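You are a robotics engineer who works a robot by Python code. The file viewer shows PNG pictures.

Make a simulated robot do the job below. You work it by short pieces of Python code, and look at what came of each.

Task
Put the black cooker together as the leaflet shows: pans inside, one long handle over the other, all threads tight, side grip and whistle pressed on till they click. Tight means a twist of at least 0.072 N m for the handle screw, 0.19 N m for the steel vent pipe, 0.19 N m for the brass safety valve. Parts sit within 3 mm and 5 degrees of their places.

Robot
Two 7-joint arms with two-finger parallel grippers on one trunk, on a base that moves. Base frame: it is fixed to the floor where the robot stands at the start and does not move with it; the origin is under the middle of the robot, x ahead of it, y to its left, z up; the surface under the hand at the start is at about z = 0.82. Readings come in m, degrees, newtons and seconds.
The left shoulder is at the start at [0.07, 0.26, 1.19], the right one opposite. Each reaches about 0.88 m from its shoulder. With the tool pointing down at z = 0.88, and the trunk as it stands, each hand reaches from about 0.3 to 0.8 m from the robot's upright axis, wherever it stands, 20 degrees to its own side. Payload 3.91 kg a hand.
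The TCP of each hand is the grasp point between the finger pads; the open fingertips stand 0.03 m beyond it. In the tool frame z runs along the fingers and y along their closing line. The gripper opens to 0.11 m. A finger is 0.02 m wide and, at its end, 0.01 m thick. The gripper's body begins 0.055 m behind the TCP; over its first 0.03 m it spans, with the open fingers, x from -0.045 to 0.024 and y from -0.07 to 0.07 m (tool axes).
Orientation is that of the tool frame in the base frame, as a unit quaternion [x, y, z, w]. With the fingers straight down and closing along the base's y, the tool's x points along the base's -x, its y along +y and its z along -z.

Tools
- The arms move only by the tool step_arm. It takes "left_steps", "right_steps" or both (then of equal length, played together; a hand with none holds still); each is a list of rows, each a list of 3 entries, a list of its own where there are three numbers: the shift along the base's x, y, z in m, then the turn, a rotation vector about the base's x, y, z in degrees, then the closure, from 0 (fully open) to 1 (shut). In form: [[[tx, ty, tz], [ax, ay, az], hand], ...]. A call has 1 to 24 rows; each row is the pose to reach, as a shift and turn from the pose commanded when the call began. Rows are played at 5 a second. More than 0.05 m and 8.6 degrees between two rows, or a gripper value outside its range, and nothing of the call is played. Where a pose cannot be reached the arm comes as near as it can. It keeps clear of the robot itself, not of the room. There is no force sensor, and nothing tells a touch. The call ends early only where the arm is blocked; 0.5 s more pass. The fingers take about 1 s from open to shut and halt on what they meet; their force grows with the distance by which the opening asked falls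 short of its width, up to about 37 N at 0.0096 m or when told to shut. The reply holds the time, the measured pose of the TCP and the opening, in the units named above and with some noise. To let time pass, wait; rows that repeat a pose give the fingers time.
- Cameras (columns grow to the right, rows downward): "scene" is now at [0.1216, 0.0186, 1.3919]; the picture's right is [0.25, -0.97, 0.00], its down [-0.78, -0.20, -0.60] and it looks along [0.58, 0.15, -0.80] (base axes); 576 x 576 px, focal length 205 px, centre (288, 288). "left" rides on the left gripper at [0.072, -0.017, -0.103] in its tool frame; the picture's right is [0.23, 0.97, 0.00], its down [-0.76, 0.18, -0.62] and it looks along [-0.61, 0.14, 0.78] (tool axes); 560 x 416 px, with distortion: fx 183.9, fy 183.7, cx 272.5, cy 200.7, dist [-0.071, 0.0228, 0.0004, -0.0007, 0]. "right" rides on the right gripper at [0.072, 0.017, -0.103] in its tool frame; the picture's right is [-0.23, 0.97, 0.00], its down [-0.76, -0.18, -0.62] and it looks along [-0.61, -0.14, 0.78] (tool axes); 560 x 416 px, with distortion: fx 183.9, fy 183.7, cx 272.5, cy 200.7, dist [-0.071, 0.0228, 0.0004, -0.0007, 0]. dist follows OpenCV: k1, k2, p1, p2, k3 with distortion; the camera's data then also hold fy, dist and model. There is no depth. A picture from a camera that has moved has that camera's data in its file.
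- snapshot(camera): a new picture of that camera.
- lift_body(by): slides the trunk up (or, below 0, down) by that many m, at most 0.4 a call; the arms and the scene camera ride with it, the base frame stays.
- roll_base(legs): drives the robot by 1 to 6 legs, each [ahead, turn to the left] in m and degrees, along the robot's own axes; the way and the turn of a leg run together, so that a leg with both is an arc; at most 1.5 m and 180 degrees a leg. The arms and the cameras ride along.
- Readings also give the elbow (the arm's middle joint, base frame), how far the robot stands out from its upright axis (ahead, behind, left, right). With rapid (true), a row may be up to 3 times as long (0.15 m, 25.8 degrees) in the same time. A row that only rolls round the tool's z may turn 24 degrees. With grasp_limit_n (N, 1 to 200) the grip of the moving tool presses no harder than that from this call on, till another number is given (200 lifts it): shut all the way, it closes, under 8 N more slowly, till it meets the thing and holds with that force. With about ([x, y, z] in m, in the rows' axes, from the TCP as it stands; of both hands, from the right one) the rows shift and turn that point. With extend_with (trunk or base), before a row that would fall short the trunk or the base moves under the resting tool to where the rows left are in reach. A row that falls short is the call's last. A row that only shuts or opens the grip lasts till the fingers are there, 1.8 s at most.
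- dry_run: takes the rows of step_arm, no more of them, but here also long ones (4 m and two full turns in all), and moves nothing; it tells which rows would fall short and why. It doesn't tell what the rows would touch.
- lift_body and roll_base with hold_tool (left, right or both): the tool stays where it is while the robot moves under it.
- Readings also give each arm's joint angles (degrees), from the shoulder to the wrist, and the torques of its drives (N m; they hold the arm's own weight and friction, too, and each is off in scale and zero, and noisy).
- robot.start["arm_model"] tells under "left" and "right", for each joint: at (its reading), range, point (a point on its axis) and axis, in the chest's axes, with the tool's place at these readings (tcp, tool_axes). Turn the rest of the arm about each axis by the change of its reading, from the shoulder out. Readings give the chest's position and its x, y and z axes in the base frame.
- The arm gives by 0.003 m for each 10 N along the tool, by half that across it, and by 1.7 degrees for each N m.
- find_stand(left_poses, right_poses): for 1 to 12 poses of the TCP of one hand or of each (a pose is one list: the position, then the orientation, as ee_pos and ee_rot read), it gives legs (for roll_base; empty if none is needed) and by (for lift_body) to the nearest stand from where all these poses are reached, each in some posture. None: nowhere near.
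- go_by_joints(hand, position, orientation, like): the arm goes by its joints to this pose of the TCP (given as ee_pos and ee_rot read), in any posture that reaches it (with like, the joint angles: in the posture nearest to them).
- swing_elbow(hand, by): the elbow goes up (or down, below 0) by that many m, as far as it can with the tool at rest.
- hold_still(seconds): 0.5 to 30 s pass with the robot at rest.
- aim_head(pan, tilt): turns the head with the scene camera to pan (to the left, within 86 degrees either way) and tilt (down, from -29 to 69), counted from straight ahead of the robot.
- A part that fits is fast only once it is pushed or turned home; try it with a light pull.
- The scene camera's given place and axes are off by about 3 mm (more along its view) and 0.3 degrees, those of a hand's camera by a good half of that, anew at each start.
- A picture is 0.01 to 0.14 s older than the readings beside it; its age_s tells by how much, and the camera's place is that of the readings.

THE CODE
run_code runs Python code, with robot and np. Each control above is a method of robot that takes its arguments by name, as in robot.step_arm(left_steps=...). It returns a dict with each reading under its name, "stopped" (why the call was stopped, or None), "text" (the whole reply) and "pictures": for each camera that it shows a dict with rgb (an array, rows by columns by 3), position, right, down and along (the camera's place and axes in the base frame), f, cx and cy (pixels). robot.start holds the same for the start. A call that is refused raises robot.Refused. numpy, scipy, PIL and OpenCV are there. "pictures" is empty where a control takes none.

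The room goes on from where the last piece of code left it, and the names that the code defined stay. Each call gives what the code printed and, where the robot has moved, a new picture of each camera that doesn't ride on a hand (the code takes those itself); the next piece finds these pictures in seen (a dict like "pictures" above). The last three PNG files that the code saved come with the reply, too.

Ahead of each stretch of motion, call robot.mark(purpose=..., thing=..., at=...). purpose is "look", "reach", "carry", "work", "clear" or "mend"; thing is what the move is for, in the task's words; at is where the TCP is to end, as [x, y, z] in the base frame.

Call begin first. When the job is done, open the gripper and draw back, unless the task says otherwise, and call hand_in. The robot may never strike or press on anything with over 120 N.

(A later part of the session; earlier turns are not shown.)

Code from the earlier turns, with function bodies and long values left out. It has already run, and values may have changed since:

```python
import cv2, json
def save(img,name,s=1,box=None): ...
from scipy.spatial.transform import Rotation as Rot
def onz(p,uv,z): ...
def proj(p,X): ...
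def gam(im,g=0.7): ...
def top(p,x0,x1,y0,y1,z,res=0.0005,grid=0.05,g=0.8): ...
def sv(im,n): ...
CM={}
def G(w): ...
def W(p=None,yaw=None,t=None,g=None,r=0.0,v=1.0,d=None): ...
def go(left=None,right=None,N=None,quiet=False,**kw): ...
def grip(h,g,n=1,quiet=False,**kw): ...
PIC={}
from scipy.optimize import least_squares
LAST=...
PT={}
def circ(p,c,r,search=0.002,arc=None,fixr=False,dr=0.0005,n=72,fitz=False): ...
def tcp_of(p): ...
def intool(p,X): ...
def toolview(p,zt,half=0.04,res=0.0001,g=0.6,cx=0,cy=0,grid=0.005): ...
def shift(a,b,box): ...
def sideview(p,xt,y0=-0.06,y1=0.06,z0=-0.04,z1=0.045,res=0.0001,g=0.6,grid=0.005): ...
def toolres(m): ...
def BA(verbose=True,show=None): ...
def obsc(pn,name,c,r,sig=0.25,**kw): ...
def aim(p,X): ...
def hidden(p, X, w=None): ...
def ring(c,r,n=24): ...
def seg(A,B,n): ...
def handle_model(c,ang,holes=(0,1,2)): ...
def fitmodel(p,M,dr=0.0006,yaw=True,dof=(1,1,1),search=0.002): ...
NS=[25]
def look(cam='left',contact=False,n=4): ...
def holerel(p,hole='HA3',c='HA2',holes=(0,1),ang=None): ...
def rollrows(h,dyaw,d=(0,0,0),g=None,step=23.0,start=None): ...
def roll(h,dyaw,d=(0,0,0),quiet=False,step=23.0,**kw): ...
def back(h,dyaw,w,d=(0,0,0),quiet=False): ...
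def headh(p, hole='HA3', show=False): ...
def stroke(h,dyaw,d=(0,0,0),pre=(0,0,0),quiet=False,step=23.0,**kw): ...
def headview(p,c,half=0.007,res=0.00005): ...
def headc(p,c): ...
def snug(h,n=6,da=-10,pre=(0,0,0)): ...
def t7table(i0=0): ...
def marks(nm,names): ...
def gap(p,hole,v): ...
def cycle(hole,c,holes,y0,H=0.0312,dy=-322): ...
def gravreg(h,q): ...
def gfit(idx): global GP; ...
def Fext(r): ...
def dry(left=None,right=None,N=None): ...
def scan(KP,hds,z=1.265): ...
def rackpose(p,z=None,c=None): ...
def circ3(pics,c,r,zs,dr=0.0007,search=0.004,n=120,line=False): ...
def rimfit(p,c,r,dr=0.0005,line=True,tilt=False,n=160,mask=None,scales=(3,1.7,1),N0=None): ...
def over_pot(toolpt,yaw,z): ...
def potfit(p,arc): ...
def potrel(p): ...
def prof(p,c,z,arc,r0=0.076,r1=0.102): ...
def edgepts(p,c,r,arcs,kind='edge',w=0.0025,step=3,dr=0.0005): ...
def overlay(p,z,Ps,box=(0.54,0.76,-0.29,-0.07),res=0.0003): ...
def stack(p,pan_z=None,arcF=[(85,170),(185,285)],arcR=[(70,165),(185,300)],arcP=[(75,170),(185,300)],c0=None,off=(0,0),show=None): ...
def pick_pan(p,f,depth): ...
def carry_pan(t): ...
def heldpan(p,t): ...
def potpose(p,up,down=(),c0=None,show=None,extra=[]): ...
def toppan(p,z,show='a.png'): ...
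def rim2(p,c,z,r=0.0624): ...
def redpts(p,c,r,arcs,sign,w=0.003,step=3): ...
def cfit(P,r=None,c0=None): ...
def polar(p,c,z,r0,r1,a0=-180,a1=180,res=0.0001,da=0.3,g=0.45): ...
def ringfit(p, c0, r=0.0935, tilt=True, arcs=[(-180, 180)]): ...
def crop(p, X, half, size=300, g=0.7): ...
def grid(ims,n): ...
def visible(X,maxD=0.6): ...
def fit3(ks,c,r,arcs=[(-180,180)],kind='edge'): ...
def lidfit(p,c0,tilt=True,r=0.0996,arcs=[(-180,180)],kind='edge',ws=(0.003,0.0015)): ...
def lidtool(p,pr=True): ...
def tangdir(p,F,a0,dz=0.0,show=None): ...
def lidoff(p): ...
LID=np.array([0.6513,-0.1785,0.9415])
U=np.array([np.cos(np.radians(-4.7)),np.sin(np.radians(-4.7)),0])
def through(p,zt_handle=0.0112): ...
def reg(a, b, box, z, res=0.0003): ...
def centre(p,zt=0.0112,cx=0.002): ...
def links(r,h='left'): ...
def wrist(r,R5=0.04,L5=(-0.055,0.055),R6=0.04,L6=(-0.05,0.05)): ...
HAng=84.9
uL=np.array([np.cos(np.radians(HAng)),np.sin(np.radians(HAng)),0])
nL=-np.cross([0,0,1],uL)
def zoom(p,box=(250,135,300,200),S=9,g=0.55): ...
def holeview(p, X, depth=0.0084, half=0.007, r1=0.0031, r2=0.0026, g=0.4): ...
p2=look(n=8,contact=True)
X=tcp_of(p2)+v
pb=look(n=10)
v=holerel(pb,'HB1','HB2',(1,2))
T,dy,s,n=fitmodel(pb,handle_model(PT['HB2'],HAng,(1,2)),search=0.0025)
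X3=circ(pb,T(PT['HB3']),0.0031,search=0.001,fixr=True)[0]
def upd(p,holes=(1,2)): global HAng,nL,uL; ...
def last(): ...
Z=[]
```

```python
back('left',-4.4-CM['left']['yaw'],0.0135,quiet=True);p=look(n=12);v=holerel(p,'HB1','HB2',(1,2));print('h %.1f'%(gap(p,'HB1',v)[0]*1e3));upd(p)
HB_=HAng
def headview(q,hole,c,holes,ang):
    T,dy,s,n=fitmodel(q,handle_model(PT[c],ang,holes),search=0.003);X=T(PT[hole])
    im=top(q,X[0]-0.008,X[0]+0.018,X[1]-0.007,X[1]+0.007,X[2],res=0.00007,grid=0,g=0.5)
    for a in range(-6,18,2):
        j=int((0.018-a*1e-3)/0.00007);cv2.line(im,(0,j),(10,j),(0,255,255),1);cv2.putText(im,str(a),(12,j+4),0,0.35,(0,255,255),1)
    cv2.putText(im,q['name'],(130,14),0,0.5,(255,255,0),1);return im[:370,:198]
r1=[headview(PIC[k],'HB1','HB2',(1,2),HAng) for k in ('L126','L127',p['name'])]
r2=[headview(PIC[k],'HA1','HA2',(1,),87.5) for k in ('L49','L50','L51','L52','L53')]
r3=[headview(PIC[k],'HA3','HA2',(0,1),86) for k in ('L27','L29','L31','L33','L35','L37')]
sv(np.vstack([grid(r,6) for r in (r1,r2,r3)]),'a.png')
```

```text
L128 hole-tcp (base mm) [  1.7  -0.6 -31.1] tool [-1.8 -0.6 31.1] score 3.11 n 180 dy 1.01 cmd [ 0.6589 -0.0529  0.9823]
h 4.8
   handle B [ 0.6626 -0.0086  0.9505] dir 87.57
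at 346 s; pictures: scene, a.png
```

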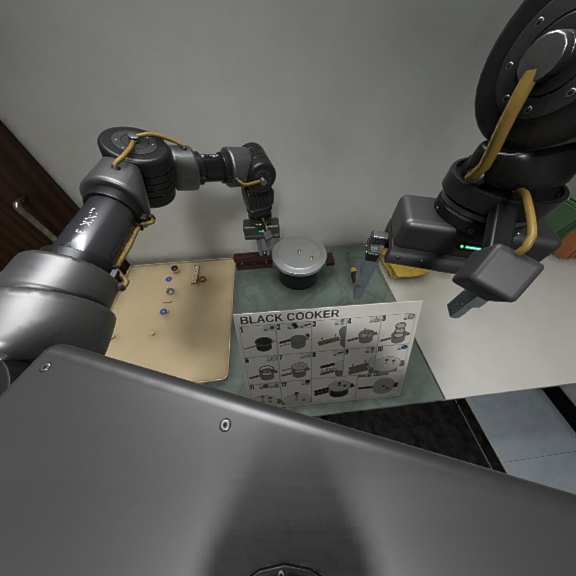

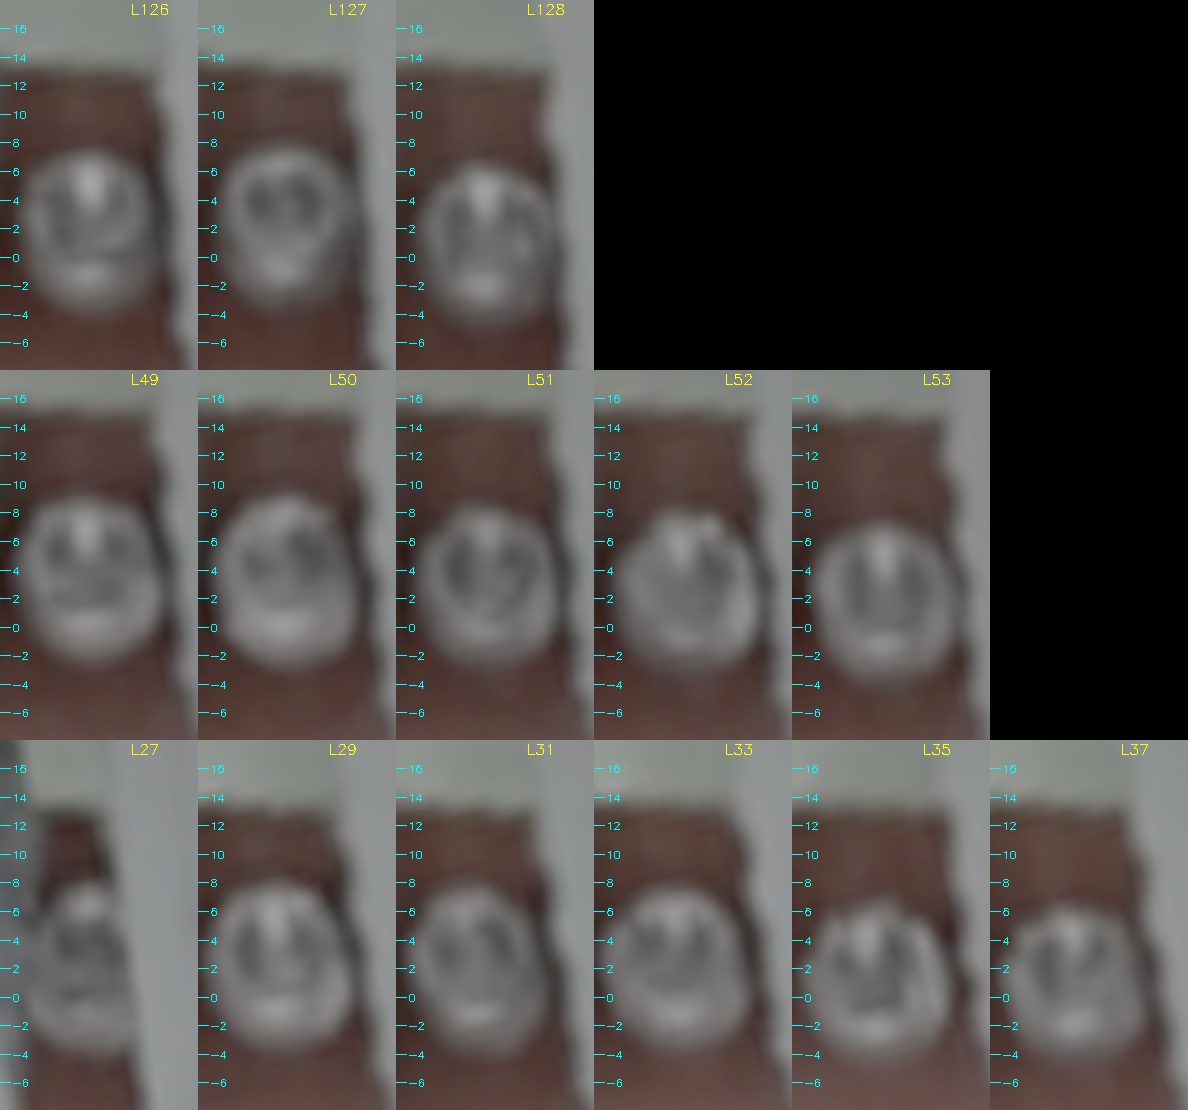

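```python
def studs(p,z=0.9525):
    a=circ(p,[*LID[:2],z],0.003,search=0.005)[0];an=np.radians(HAng-0.7+138.7);b=circ(p,a+[0.053*np.cos(an),0.053*np.sin(an),0],0.003,search=0.004)[0];d=b-a
    return a,b,np.degrees(np.arctan2(d[1],d[0]))%360-138.7
for k in ('L118','L123','L126','L127','L128'):
    a,b,an=studs(PIC[k]);print(k,np.round(a,4),'lid dir %.2f'%an)
def headpos(p,hole,holes,h):
    v=holerel(p,hole,'HB2',holes);hh,v2=gap(p,hole,v);c=tcp_of(p)+v
    X,r,s=circ(p,c+[0,0,h],0.0042,search=0.002,arc=[(-70,80)],fixr=True,dr=0.0004);w=X-tcp_of(p)
    print('   head h %.1f  head-tcp'%(hh*1e3),np.round(w[:2]*1e3,1));return v,v2,w
def cyc2(hole,holes,h,dy=-320,H=0.0315,p=None,d=(0,0,-0.0003)):
    if p is None: back('left',-4.4-CM['left']['yaw'],0.0135,quiet=True);p=look(n=10)
    v,v2,w=headpos(p,hole,holes,h);upd(p,holes);print('   lid dir %.2f'%studs(p)[2]) if hole=='HB1' else None
    pre=np.r_[(w[:2]*0.6+v2[:2]*0.4)*0.8,np.clip(v[2]+H,-0.0012,0.0012)*0.8];assert np.linalg.norm(pre)<0.004
    if dy:
        stroke('left',dy,pre=pre,d=d,quiet=True);print('   pre',np.round(pre*1e3,1),'t7',LAST['left_joint torques'][6],'open',LAST['left_opening'],'F',np.round(Fext(LAST)[0],1),'t',LAST['clock'])
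    return pre,p
cyc2('HB1',(1,2),0.006,p=p)
pre,p=cyc2('HB1',(1,2),0.0053,dy=0)
sv(np.hstack([headview(PIC[k],'HB1','HB2',(1,2),HAng) for k in ('L126','L127','L128',p['name'])]),'a.png')
```

```text
L118 [ 0.6502 -0.1768  0.9525] lid dir 86.20
L123 [ 0.65   -0.1759  0.9525] lid dir 85.25
L126 [ 0.6498 -0.1771  0.9525] lid dir 86.34
L127 [ 0.6506 -0.1775  0.9525] lid dir 86.18
L128 [ 0.6512 -0.1766  0.9525] lid dir 88.07
L128 hole-tcp (base mm) [  1.7  -0.6 -31.1] tool [-1.8 -0.6 31.1] score 3.11 n 180 dy -0.20 cmd [ 0.6589 -0.0529  0.9823]
   head h 4.8  head-tcp [ 0.3 -0.5]
   handle B [ 0.6627 -0.0085  0.9504] dir 87.57
   lid dir 88.07
   pre [ 0.6 -0.4  0.3] t7 0.17 open 0.0076 F [-3.6  0.9  0.7] t 350.2
L129 hole-tcp (base mm) [  0.3  -0.6 -31.1] tool [-0.3 -0.7 31.1] score 3.02 n 181 dy -0.63 cmd [ 0.6594 -0.0533  0.9823]
   head h 3.8  head-tcp [-1.2 -0.2]
   handle B [ 0.6628 -0.0089  0.9506] dir 87.14
   lid dir 86.47
at 355 s; pictures: scene, a.png
```

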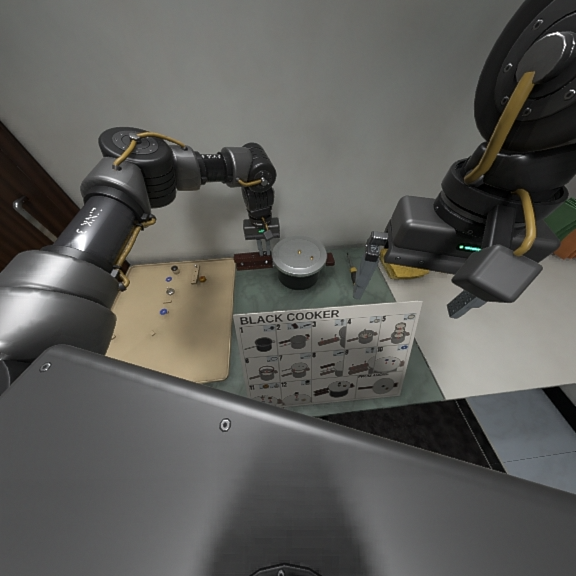

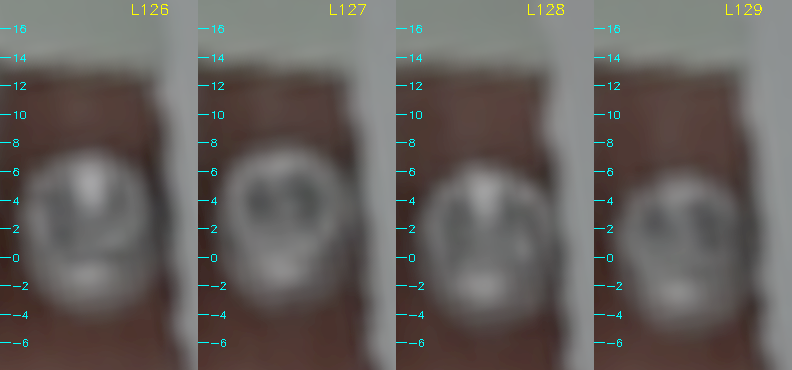

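```python
cyc2('HB1',(1,2),0.0048,p=p,d=(0,0,-0.0002))
pre,p=cyc2('HB1',(1,2),0.0042,dy=0)
sv(np.hstack([headview(PIC[k],'HB1','HB2',(1,2),HAng) for k in ('L126','L127','L128','L129',p['name'])]),'a.png')
```

```text
L129 hole-tcp (base mm) [  0.3  -0.6 -31.1] tool [-0.3 -0.7 31.1] score 3.02 n 181 dy -0.21 cmd [ 0.6594 -0.0533  0.9823]
   head h 3.8  head-tcp [-0.9 -0.1]
   handle B [ 0.6627 -0.0089  0.9507] dir 87.14
   lid dir 86.47
   pre [-0.5 -0.3  0.3] t7 0.2 open 0.0076 F [0.4 0.3 1.3] t 358.7
L130 hole-tcp (base mm) [  1.1   1.  -31.1] tool [-1.   0.9 31.1] score 3.11 n 182 dy -0.84 cmd [ 0.659  -0.0535  0.9824]
   head h 2.8  head-tcp [-0.2  0.7]
   handle B [ 0.6639 -0.008   0.9512] dir 86.50
   lid dir 86.88
at 363 s; pictures: scene, a.png
```

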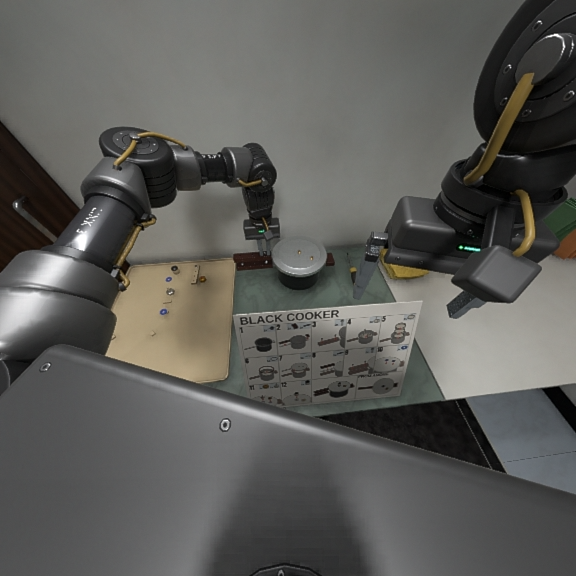

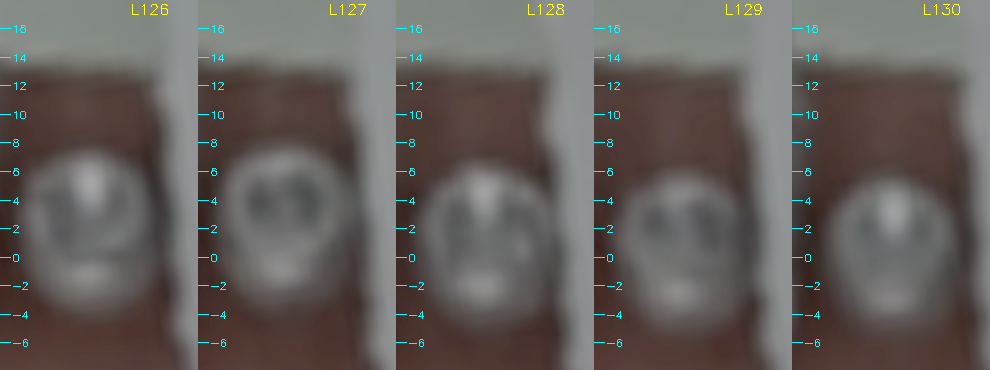

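```python
print(list(p['r'].keys()))
cyc2('HB1',(1,2),0.0042,p=p,dy=-260,d=(0,0,0))
T=[LAST['left_joint torques'][6]]
for i in range(3):
    roll('left',-20,quiet=True);T.append(LAST['left_joint torques'][6])
print(T,np.mean(T),LAST['left_opening'])
pre,p=cyc2('HB1',(1,2),0.004,dy=0)
sv(np.hstack([headview(PIC[k],'HB1','HB2',(1,2),HAng) for k in ('L127','L128','L129','L130',p['name'])]),'a.png')
```

```text
['stopped', 'text', 'taken', 'pictures']
L130 hole-tcp (base mm) [  1.1   1.  -31.1] tool [-1.   0.9 31.1] score 3.11 n 180 dy -0.19 cmd [ 0.659  -0.0535  0.9824]
   head h 2.8  head-tcp [-0.2  0.7]
   handle B [ 0.6639 -0.008   0.9512] dir 86.50
   lid dir 86.87
   pre [0.1 0.6 0.3] t7 0.11 open 0.0079 F [-0.3 -0.5  0.1] t 366.7
[0.11, 0.15, 0.17, 0.15] 0.14500000000000002 0.0081
L131 hole-tcp (base mm) [  1.8   0.1 -31.3] tool [-1.7  0.2 31.3] score 3.08 n 181 dy -0.28 cmd [ 0.6591 -0.0529  0.9827]
   head h 2.8  head-tcp [0.6 0.5]
   handle B [ 0.6644 -0.008   0.9513] dir 86.42
   lid dir 85.35
at 373 s; pictures: scene, a.png
```

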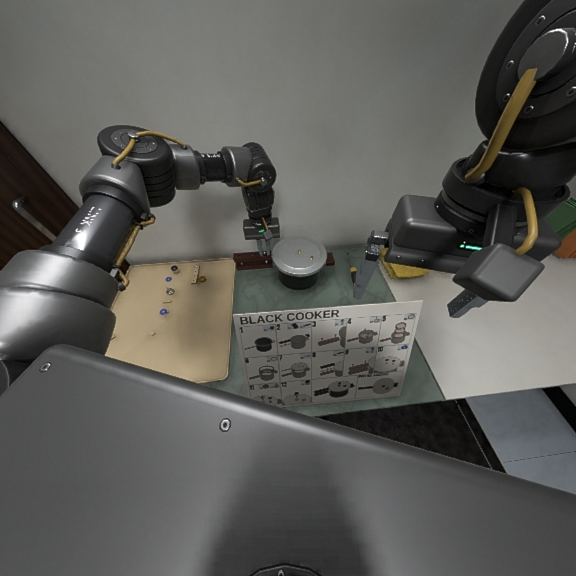

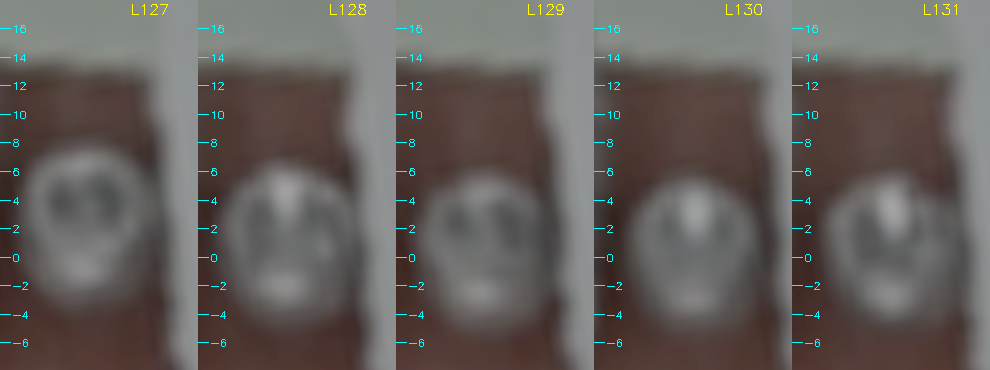

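```python
def relrot(a,b,zs=0.82,boxes=((0.50,0.60,-0.05,0.06),(0.60,0.72,0.07,0.16))):
    # turn of the camera between two pictures, from fixed points (deg, about z), by features
    A=cv2.GaussianBlur(a['rgbf'].mean(2).astype(np.float32),(0,0),0.8);B=cv2.GaussianBlur(b['rgbf'].mean(2).astype(np.float32),(0,0),0.8)
    m=np.zeros(A.shape,np.uint8);m[5:200,5:555]=255;m[140:,215:335]=0
    P=cv2.goodFeaturesToTrack(A,80,0.01,8,mask=m);A8=np.clip(A,0,255).astype(np.uint8);B8=np.clip(B,0,255).astype(np.uint8)
    Q,st,er=cv2.calcOpticalFlowPyrLK(A8,B8,P,None,winSize=(15,15),maxLevel=1,criteria=(3,50,0.001));P=P[st[:,0]==1,0];Q=Q[st[:,0]==1,0]
    X=np.array([onz(a,u,0.825) for u in P]);k=(X[:,0]<0.79)&(np.linalg.norm(X[:,:2]-tcp_of(a)[:2],axis=1)<0.6)
    def onpart(u):
        Y=onz(a,u,0.945);d=Y-LID;return np.hypot(*d[:2])<0.112 or (abs(d@nL)<0.04 and -0.16<d@uL<0.26)
    k&=~np.array([onpart(u) for u in P]);X=X[k];P=P[k];Q=Q[k];c=tcp_of(a)
    f=lambda x:((proj(a,Rot.from_euler('z',-x[0],degrees=True).apply(X-c-x[1:]*1e-3)+c)-proj(a,X))-(Q-P)).ravel()/0.05
    s=least_squares(lambda x:np.r_[f(x),x[1:]/0.3],np.zeros(4),loss='soft_l1');return np.round(s.x,3),len(X),round(np.median(np.abs(s.fun))*0.05,3)
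v,v2,w=headpos(p,'HB1',(1,2),0.004)
T=snug('left',n=6,da=-10,pre=np.r_[w[:2]*0.8,v[2]+0.0308])
pa=look(n=12,contact=True)
grip('left',G(0.0135),quiet=True);print('released t7',LAST['left_joint torques'][6]);pb=look(n=12,contact=True)
print(relrot(pa,pb))
```

```text
L131 hole-tcp (base mm) [  1.8   0.1 -31.3] tool [-1.7  0.2 31.3] score 3.08 n 181 dy -0.20 cmd [ 0.6591 -0.0529  0.9827]
   head h 2.8  head-tcp [0.6 0.5]
t7 [0.13, 0.12, 0.05, 0.14, 0.02, 0.14] mean 0.100 open [0.0077, 0.0078, 0.0079, 0.0079, 0.0078, 0.0079] yawerr [ 0.05 -0.15 -0.16  0.14  0.13  0.09]
left p [ 0.6592 -0.0517  0.9825] err mm [-0.4  0.8  0.3] yaw -74.3 (0.09) tilt [-0.14 -0.18] open 0.0079 
   q [104.3, 18.6, -125.6, 75.4, -62.8, 20.5, 98.2] tq [21.5, -2.77, 4.98, -2.12, 0.03, 0.19, 0.14] elb [0.5388, 0.141, 1.3319]
   t 378.2 chest [0.0017, -0.0007, 1.2594] stopped None
released t7 0.22
(array([-0.36 , -0.39 , -0.418, -0.39 ]), 16, np.float64(0.539))
at 379 s; pictures: scene
```

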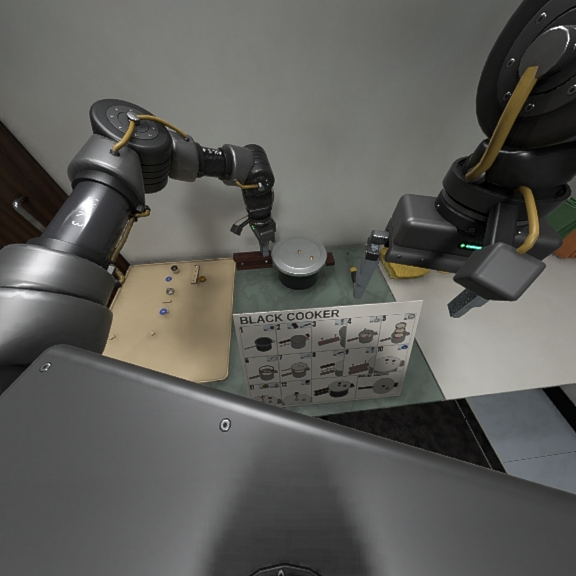

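```python
upd(pb,(1,2));T,dy,s,n=fitmodel(pb,handle_model(PT['HB2'],HAng,(1,2)),search=0.0025)
X3=circ(pb,T(PT['HB3']),0.0031,search=0.001,fixr=True)[0];print(np.round((X3-T(PT['HB3']))*1e3,2))
X3b=circ(PIC['L125'],[0.6648,0.0371,0.9508],0.0031,search=0.001,fixr=True)[0]
sv(np.hstack([holeview(pb,X3,depth=0.009),holeview(PIC['L125'],X3b,depth=0.009)]),'b.png')
robot.mark(purpose='reach',thing='handle screw',at=[0.757,0.234,0.8712])
path=[W(d=[0,0,0.025],r=0.012),W(p=[0.69,0.14,1.0],yaw=-25,g=G(0.018),r=0.06),W(p=[0.7535,0.2335,0.93],yaw=-4.4,r=0.025),W(p=[0.7555,0.2335,0.888],v=0.7)]
assert dry(left=path)
go(left=path)
p=look(n=8);print(p['name'],tcp_of(p));save(gam(p['rgb'],0.7),'a.png',2)
def blockrel(q):
    X1=circ(q,[0.7325,0.2355,0.836],0.0027,search=0.003)[0];X2=circ(q,[0.709,0.2375,0.836],0.0027,search=0.003)[0];X=2*X1-X2;print(np.round(intool(q,X1)*1e3,1),np.round(intool(q,X2)*1e3,1),'screw',np.round(intool(q,X)*1e3,1));return X
X=blockrel(p)
sv(toolview(p,tcp_of(p)[2]-0.8456,half=0.03,res=0.0001),'c.png')
print('wall gap',min(((np.array([0.8147,0.141,0])-C)@U).min() for C in wrist(LAST,0.036,(-0.05,0.05),0.035,(-0.04,0.04))),Fext(LAST))
```

```text
handle B [ 0.664  -0.0071  0.9514] dir 85.40
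[0.11 0.02 0.  ]
12 rows: every row is in reach
left p [0.7577 0.2341 0.8863] err mm [ 2.2  0.6 -1.7] yaw -4.5 (-0.07) tilt [ 0.22 -0.12] open 0.0181 
   q [90.7, 42.7, -125.5, 53.9, -60.7, 19.9, 126.9] tq [21.36, -1.08, 4.41, -2.03, 0.13, -0.04, 0.22] elb [0.5441, 0.2966, 1.2441]
   t 381.7 chest [0.0018, -0.0002, 1.2595] stopped None
L134 [0.7581 0.2344 0.8862]
[24.4 -0.8 50.2] [48.1 -0.7 50.1] screw [ 0.6 -0.9 50.2]
wall gap 0.010774382794777703 (array([0.424 , 0.1653, 0.4516]), np.float64(-0.015527361229000614))
at 382 s; pictures: scene, b.png, a.png, c.png
```

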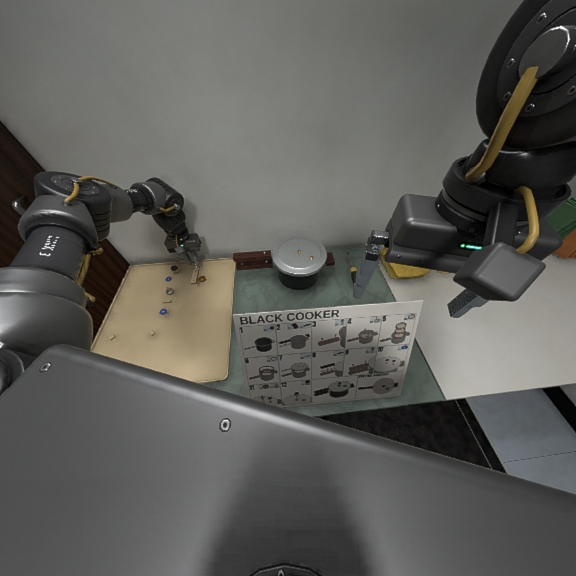

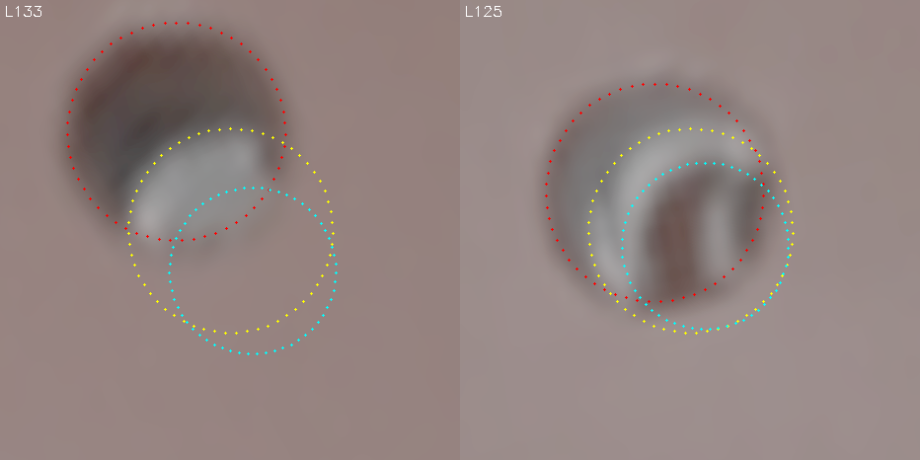

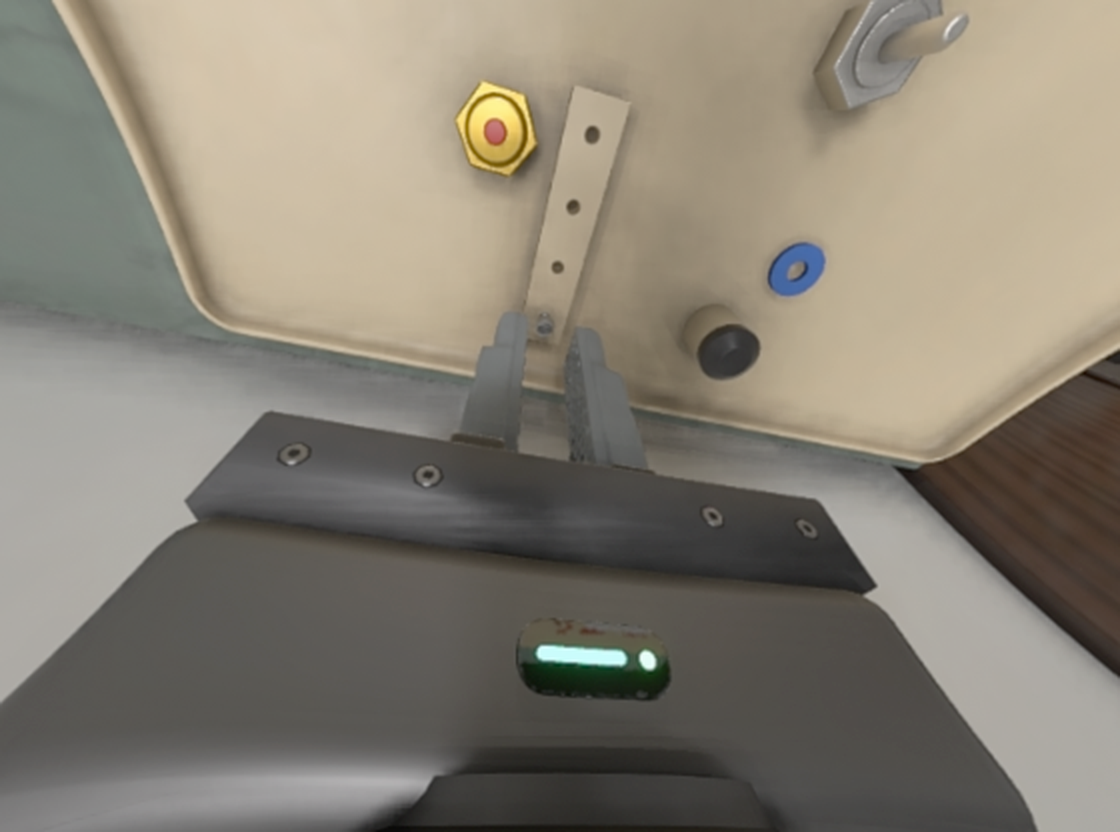

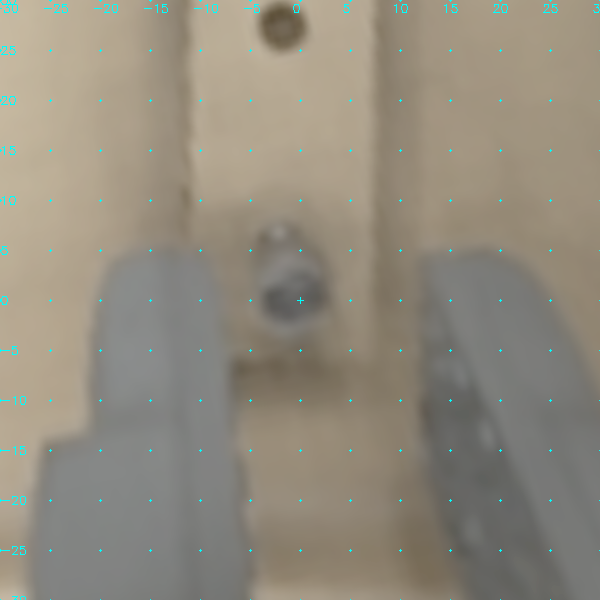

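```python
go(left=[W(d=[-0.0005,-0.0006,-0.0152],v=0.5)],quiet=True);grip('left',1.0)
pg=look(n=6,contact=True);print(pg['name'],tcp_of(pg));blockrel(pg)
assert 0.0065<LAST['left_opening']<0.0095
Ph=PT['HB3']+[-0.0008,-0.0003,0.056]
robot.mark(purpose='carry',thing='handle screw',at=[float(PT['HB3'][0]),float(PT['HB3'][1]),0.984])
path=[W(d=[0,0,0.03],r=0.008,v=0.6),W(p=[0.725,0.19,0.995],r=0.06),W(p=[Ph[0]+0.005,Ph[1]+0.03,1.02],r=0.025),W(p=Ph,v=0.6)]
assert dry(left=path)
go(left=path)
p=look(n=10);print(p['name'],tcp_of(p));save(gam(p['rgb'],0.6),'a.png',2)
v=holerel(p,'HB3','HB2',(0,1,2)[1:]);upd(p)
sv(np.hstack([zoom(pg),zoom(p),zoom(PIC['L118'])]),'b.png')
```

```text
left p [0.7572 0.2331 0.8709] err mm [ 2.2  0.2 -1.9] yaw -4.6 (-0.19) tilt [ 0.22 -0.24] open 0.008 
   q [88.6, 42.1, -125.0, 52.6, -59.4, 19.7, 126.9] tq [21.12, -1.63, 3.65, -2.33, 0.2, 0.15, 0.18] elb [0.5434, 0.2908, 1.2348]
   t 383.0 chest [0.0019, -0.0005, 1.2595] stopped None
L135 [0.7573 0.2328 0.8711]
[23.8  0.9 35. ] [47.6  0.9 34.9] screw [ 0.1  0.9 35.1]
9 rows: every row is in reach
left p [0.6675 0.0383 1.0053] err mm [ 0.7  0.9 -1.2] yaw -4.5 (-0.07) tilt [ 0.22 -0.12] open 0.008 
   q [104.2, 33.2, -115.5, 83.4, -73.9, 13.4, 160.1] tq [21.66, -2.31, 6.47, -1.85, 0.14, 0.04, 0.2] elb [0.544, 0.2312, 1.3283]
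   t 385.2 chest [-0.0, 0.0006, 1.2577] stopped None
L136 [0.6673 0.0377 1.0057]
L136 hole-tcp (base mm) [  1.9  -1.4 -54.5] tool [-1.9 -1.4 54.5] score 2.94 n 178 dy -0.61 cmd [0.6668 0.0374 1.0065]
   handle B [ 0.6651 -0.0085  0.9512] dir 84.97
at 385 s; pictures: scene, a.png, b.png
```

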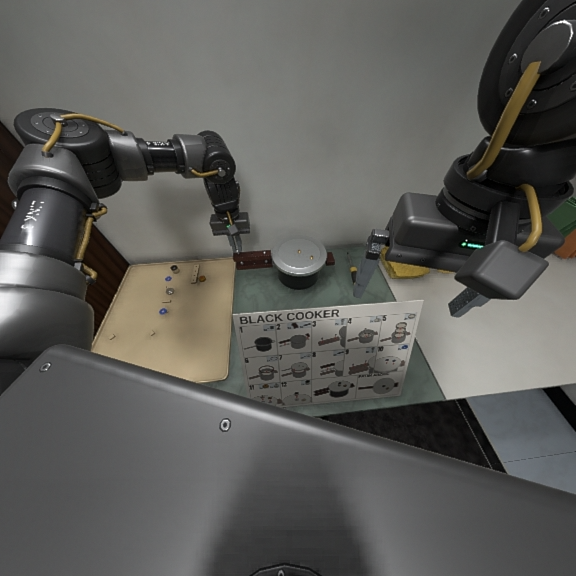

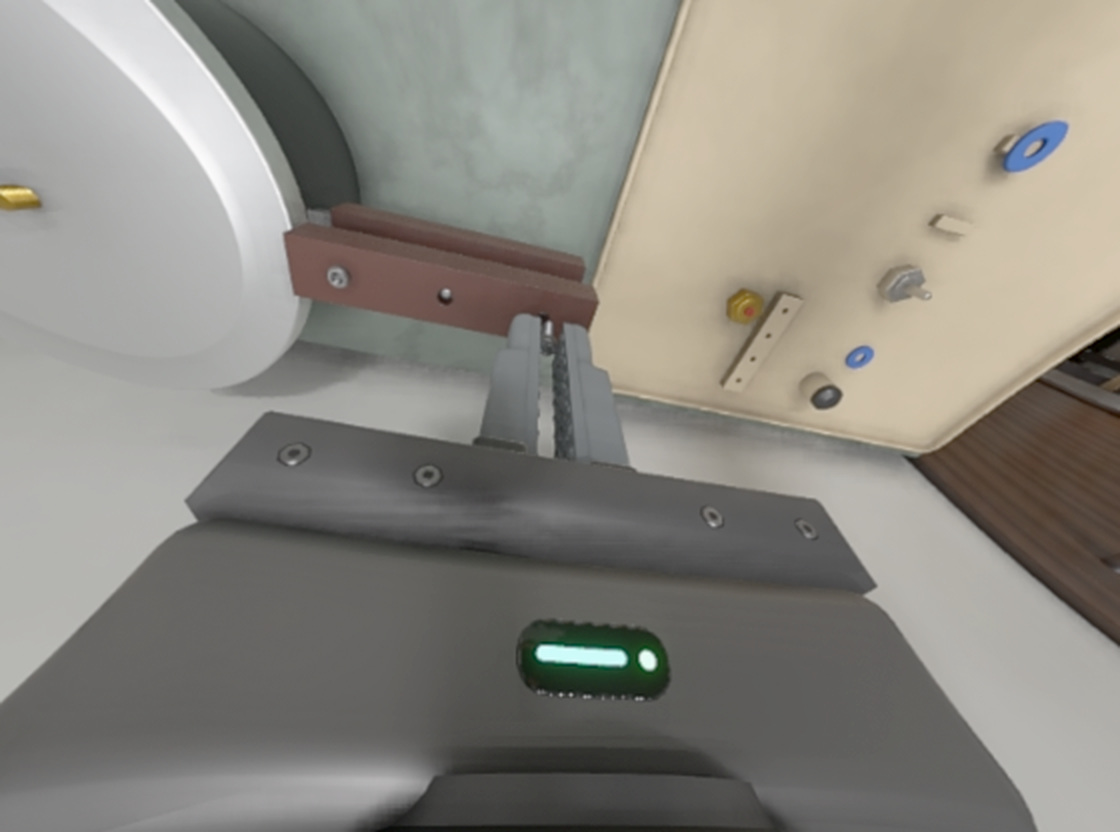

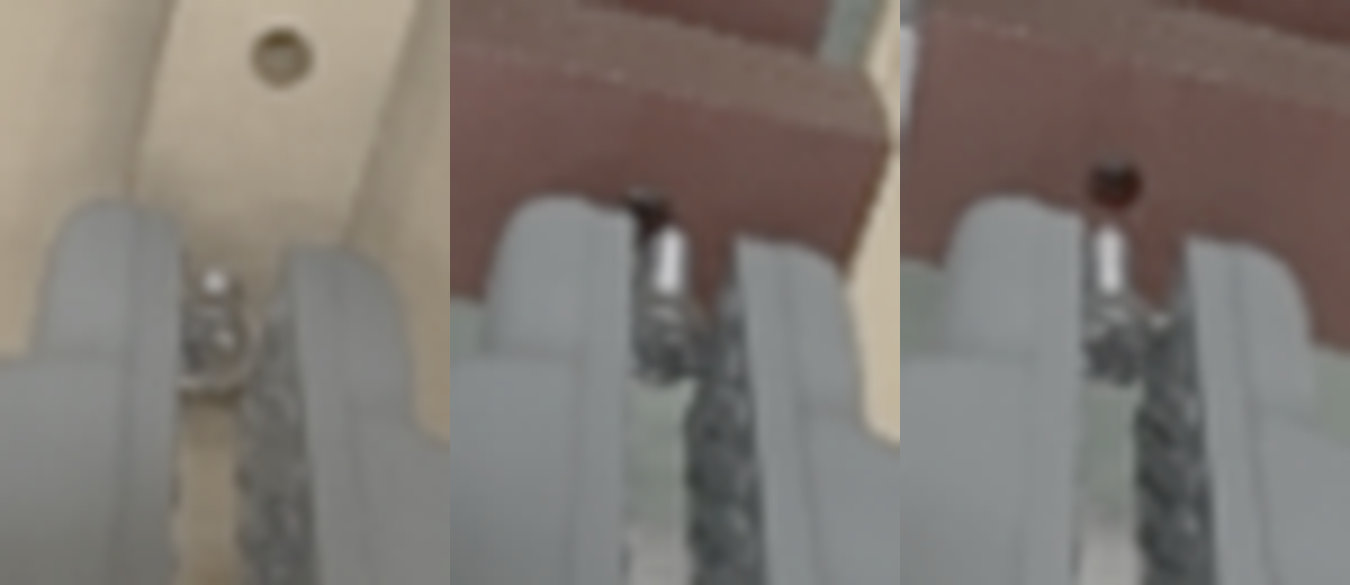

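```python
go(left=[W(d=[0.0015,-0.0019,-0.007],v=0.3)],quiet=True)
p=look(n=10);v=holerel(p,'HB3','HB2',(1,))
ims=[toolview(PIC[k],0.045,half=0.010,res=0.00005,g=0.55,grid=0.002) for k in ('L136',p['name'],'L119')]
sv(grid(ims,3),'a.png')
```

```text
L137 hole-tcp (base mm) [  0.5   0.3 -47.9] tool [-0.3  0.2 47.9] score 3.05 n 158 dy -0.11 cmd [0.6683 0.0355 0.9995]
at 386 s; pictures: scene, a.png
```

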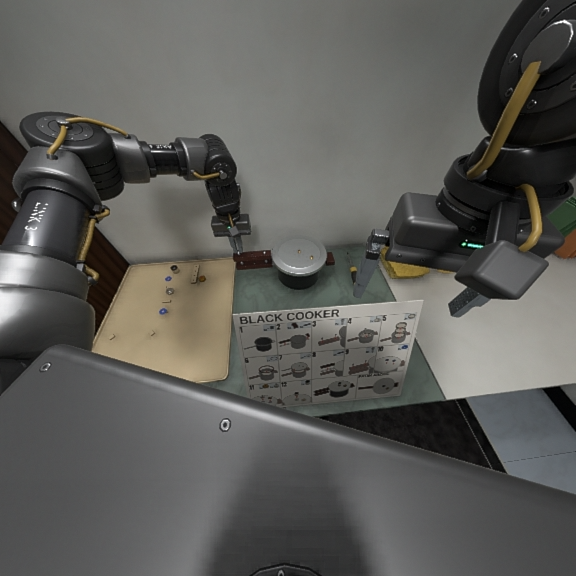

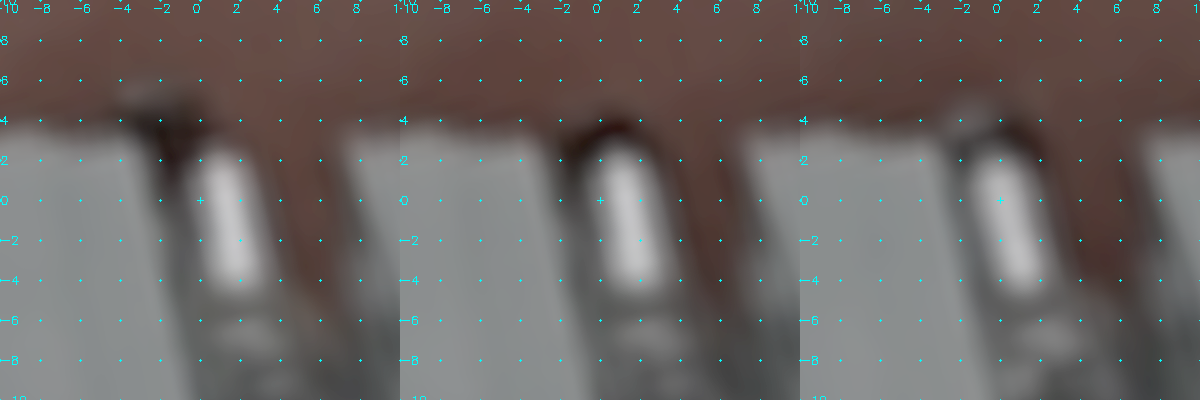

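```python
go(left=[W(d=[0.0002,-0.0008,-0.0015],v=0.2),W(d=[0,0,-0.0088],v=0.25)],quiet=True)
p=look(n=8,contact=True);v=holerel(p,'HB3','HB2',(1,));print(Fext(LAST),tcp_of(p))
er=v[:2]-[0,0.0011]
if np.linalg.norm(er)<0.0012 and -v[2]<0.0395:
    go(left=[W(d=[er[0]*0.6,er[1]*0.6,v[2]+0.0340],v=0.2)],quiet=True)
    p2=look(n=8,contact=True);v=holerel(p2,'HB3','HB2',(1,));print(Fext(LAST),tcp_of(p2))
    sv(np.hstack([zoom(p),zoom(p2),zoom(PIC['L123'])]),'b.png');save(gam(p2['rgb'],0.6),'a.png',2)
```

```text
L138 hole-tcp (base mm) [  0.6   1.6 -37.7] tool [-0.4  1.5 37.7] score 3.18 n 156 dy -0.22 cmd [0.6685 0.0347 0.9892]
(array([ 0.3461, -0.595 ,  0.2063]), np.float64(0.024510514686005763)) [0.6686 0.0349 0.9883]
L139 hole-tcp (base mm) [  0.1   1.4 -36.5] tool [ 0.1  1.3 36.5] score 3.14 n 156 dy 0.02 cmd [0.6689 0.035  0.9855]
(array([ 1.771 , -1.0236, -4.204 ]), np.float64(-0.025553208253395826)) [0.6704 0.0356 0.9875]
at 387 s; pictures: scene, b.png, a.png
```

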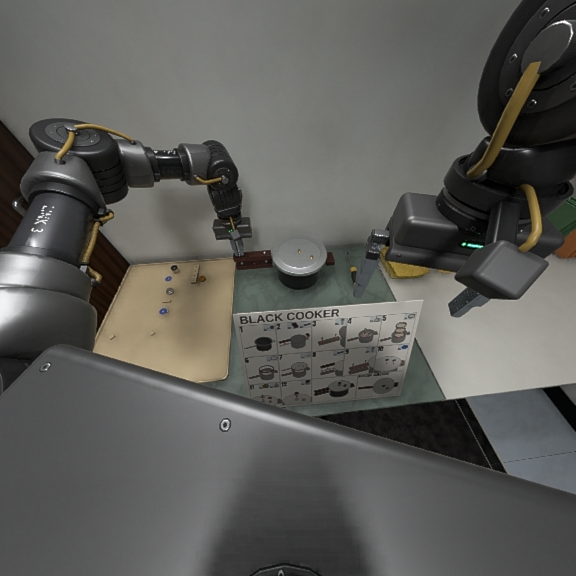

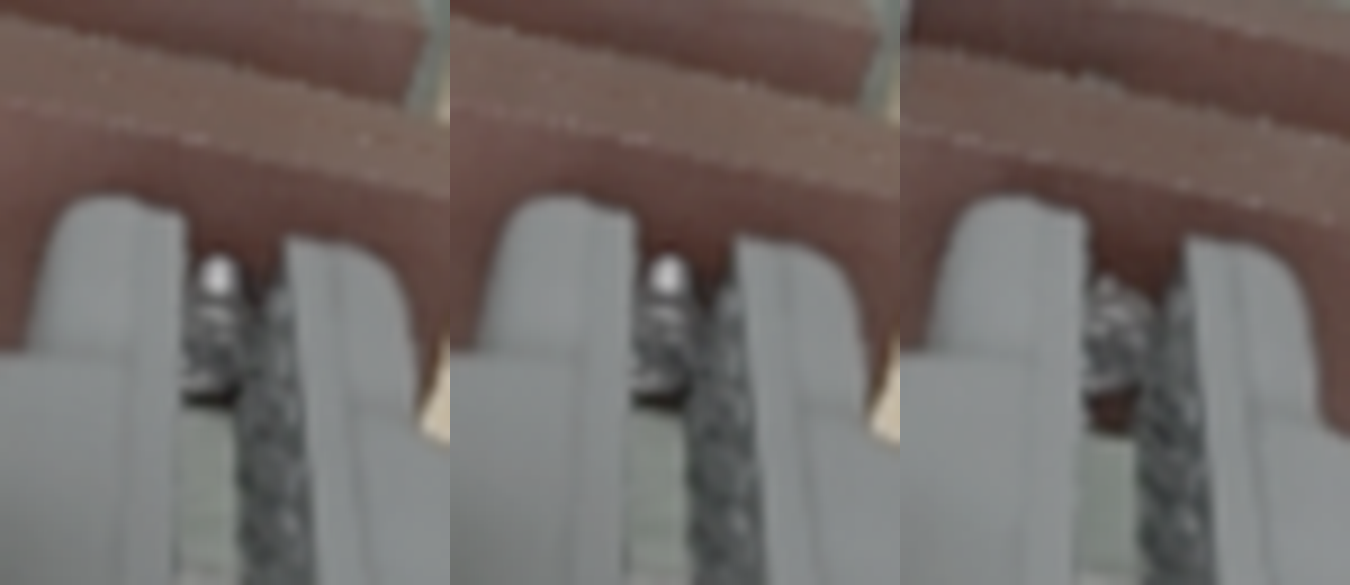

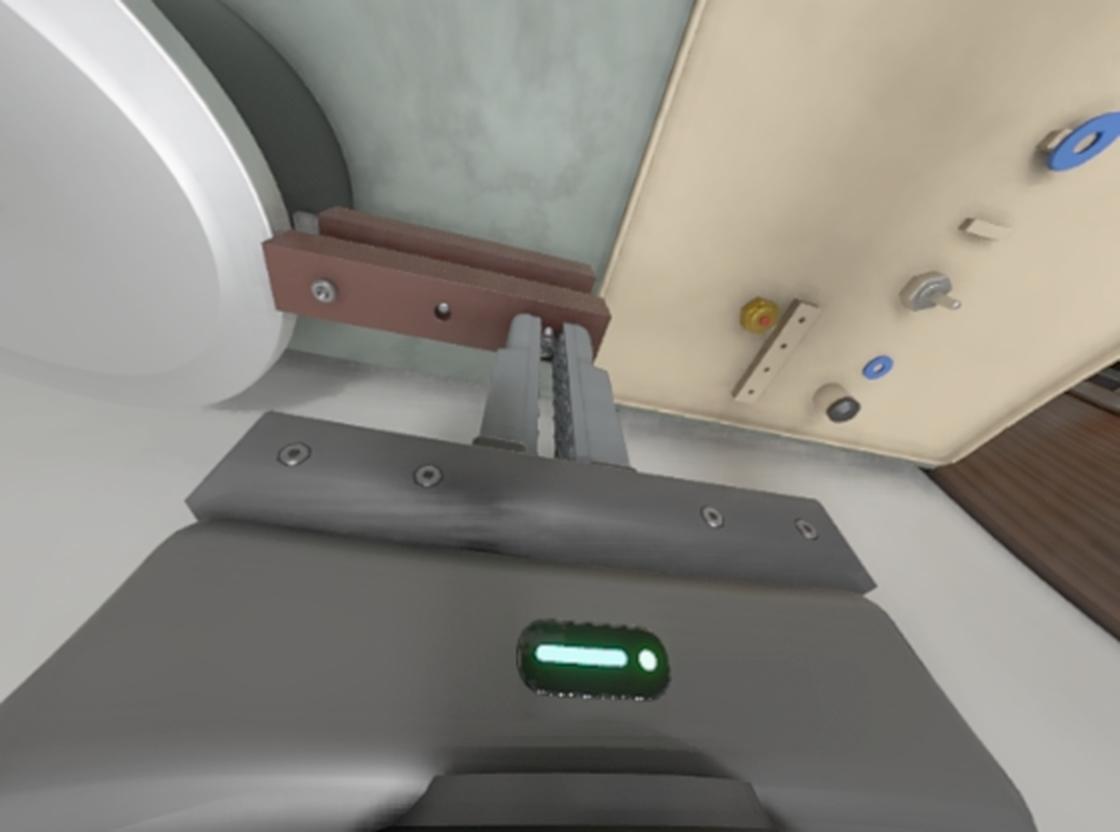

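```python
robot.mark(purpose='mend',thing='handle screw',at=[0.669,0.035,0.985])
go(left=[W(d=[0,0,0.0032],v=0.3),W(d=[-0.0013,0,0],v=0.05),W(d=[0,0,-0.0032],v=0.12)],N=6,quiet=True)
p2=look(n=8,contact=True);v=holerel(p2,'HB3','HB2',(1,));print(Fext(LAST),tcp_of(p2))
sv(np.hstack([zoom(PIC['L139']),zoom(p2),zoom(PIC['L123'])]),'a.png')
```

```text
L140 hole-tcp (base mm) [  1.7   0.5 -34.3] tool [-1.6  0.6 34.3] score 3.23 n 156 dy -0.50 cmd [0.6676 0.035  0.9855]
(array([ 1.548 , -0.7447, -1.3051]), np.float64(-0.015608963462405812)) [0.669  0.0352 0.985 ]
at 388 s; pictures: scene, a.png
```

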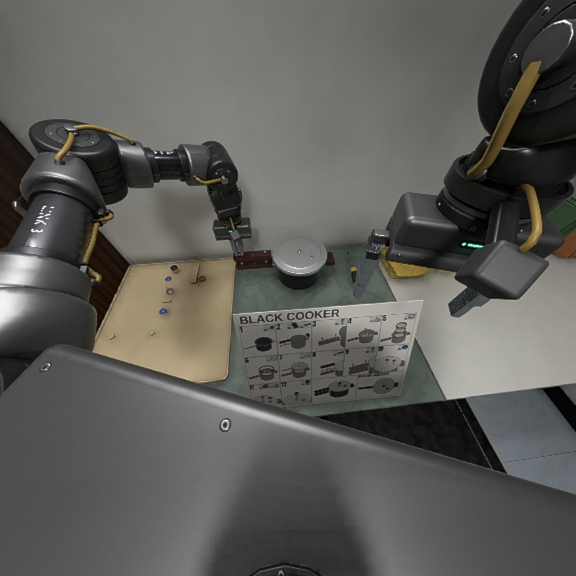

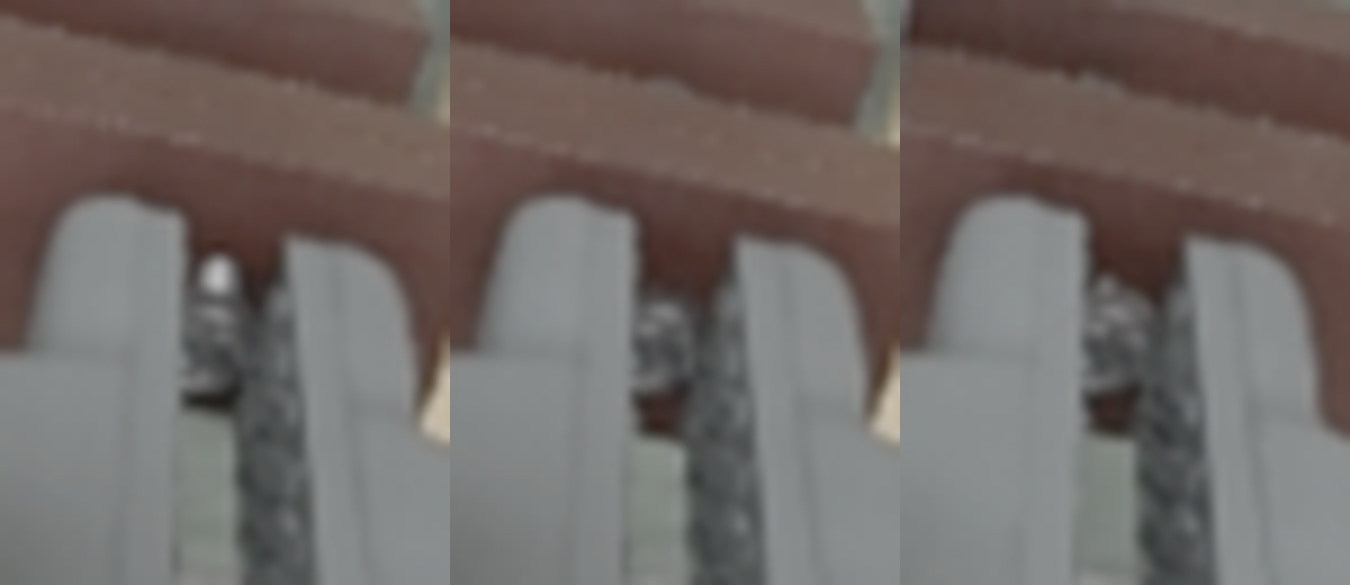

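```python
robot.mark(purpose='work',thing='handle screw',at=[0.669,0.035,0.982])
go(left=[W(d=[0,0.0003,-0.0012],v=0.2)],quiet=True);print(Fext(LAST))
roll('left',-320,d=(0,0,-0.0005));print(Fext(LAST))
names=[]
pre,p=cyc2('HB3',(1,),0.0077,dy=0);names.append(p['name'])
sv(np.hstack([headview(PIC[k],'HB3','HB2',(1,),HAng) for k in names]+[headview(PIC['L126'],'HB1','HB2',(1,2),86.7)]),'a.png');save(gam(p['rgb'],0.6),'b.png',2)
```

```text
(array([ 0.9278, -0.3266, -3.4282]), np.float64(-0.06556076122696575))
left p [0.6686 0.0352 0.9846] err mm [ 1.  -0.1  0.8] yaw -324.5 (-0.07) tilt [ 0.29 -0.15] open 0.0081 
   q [108.7, 29.2, -131.2, 84.9, -59.9, 18.7, -154.7] tq [21.44, -2.04, 3.89, -1.78, -0.23, -0.08, 0.22] elb [0.5406, 0.2157, 1.3497]
   t 392.3 chest [0.0001, -0.0, 1.2584] stopped None
(array([ 0.5693,  1.723 , -1.6387]), np.float64(-0.01555598585260387))
L141 hole-tcp (base mm) [  0.9   0.6 -32. ] tool [-0.8  0.4 32. ] score 3.15 n 150 dy -0.17 cmd [0.6676 0.0353 0.9838]
   head h 7.0  head-tcp [-0.5  0.3]
   handle B [ 0.667  -0.0079  0.9513] dir 85.00
at 396 s; pictures: scene, a.png, b.png
```

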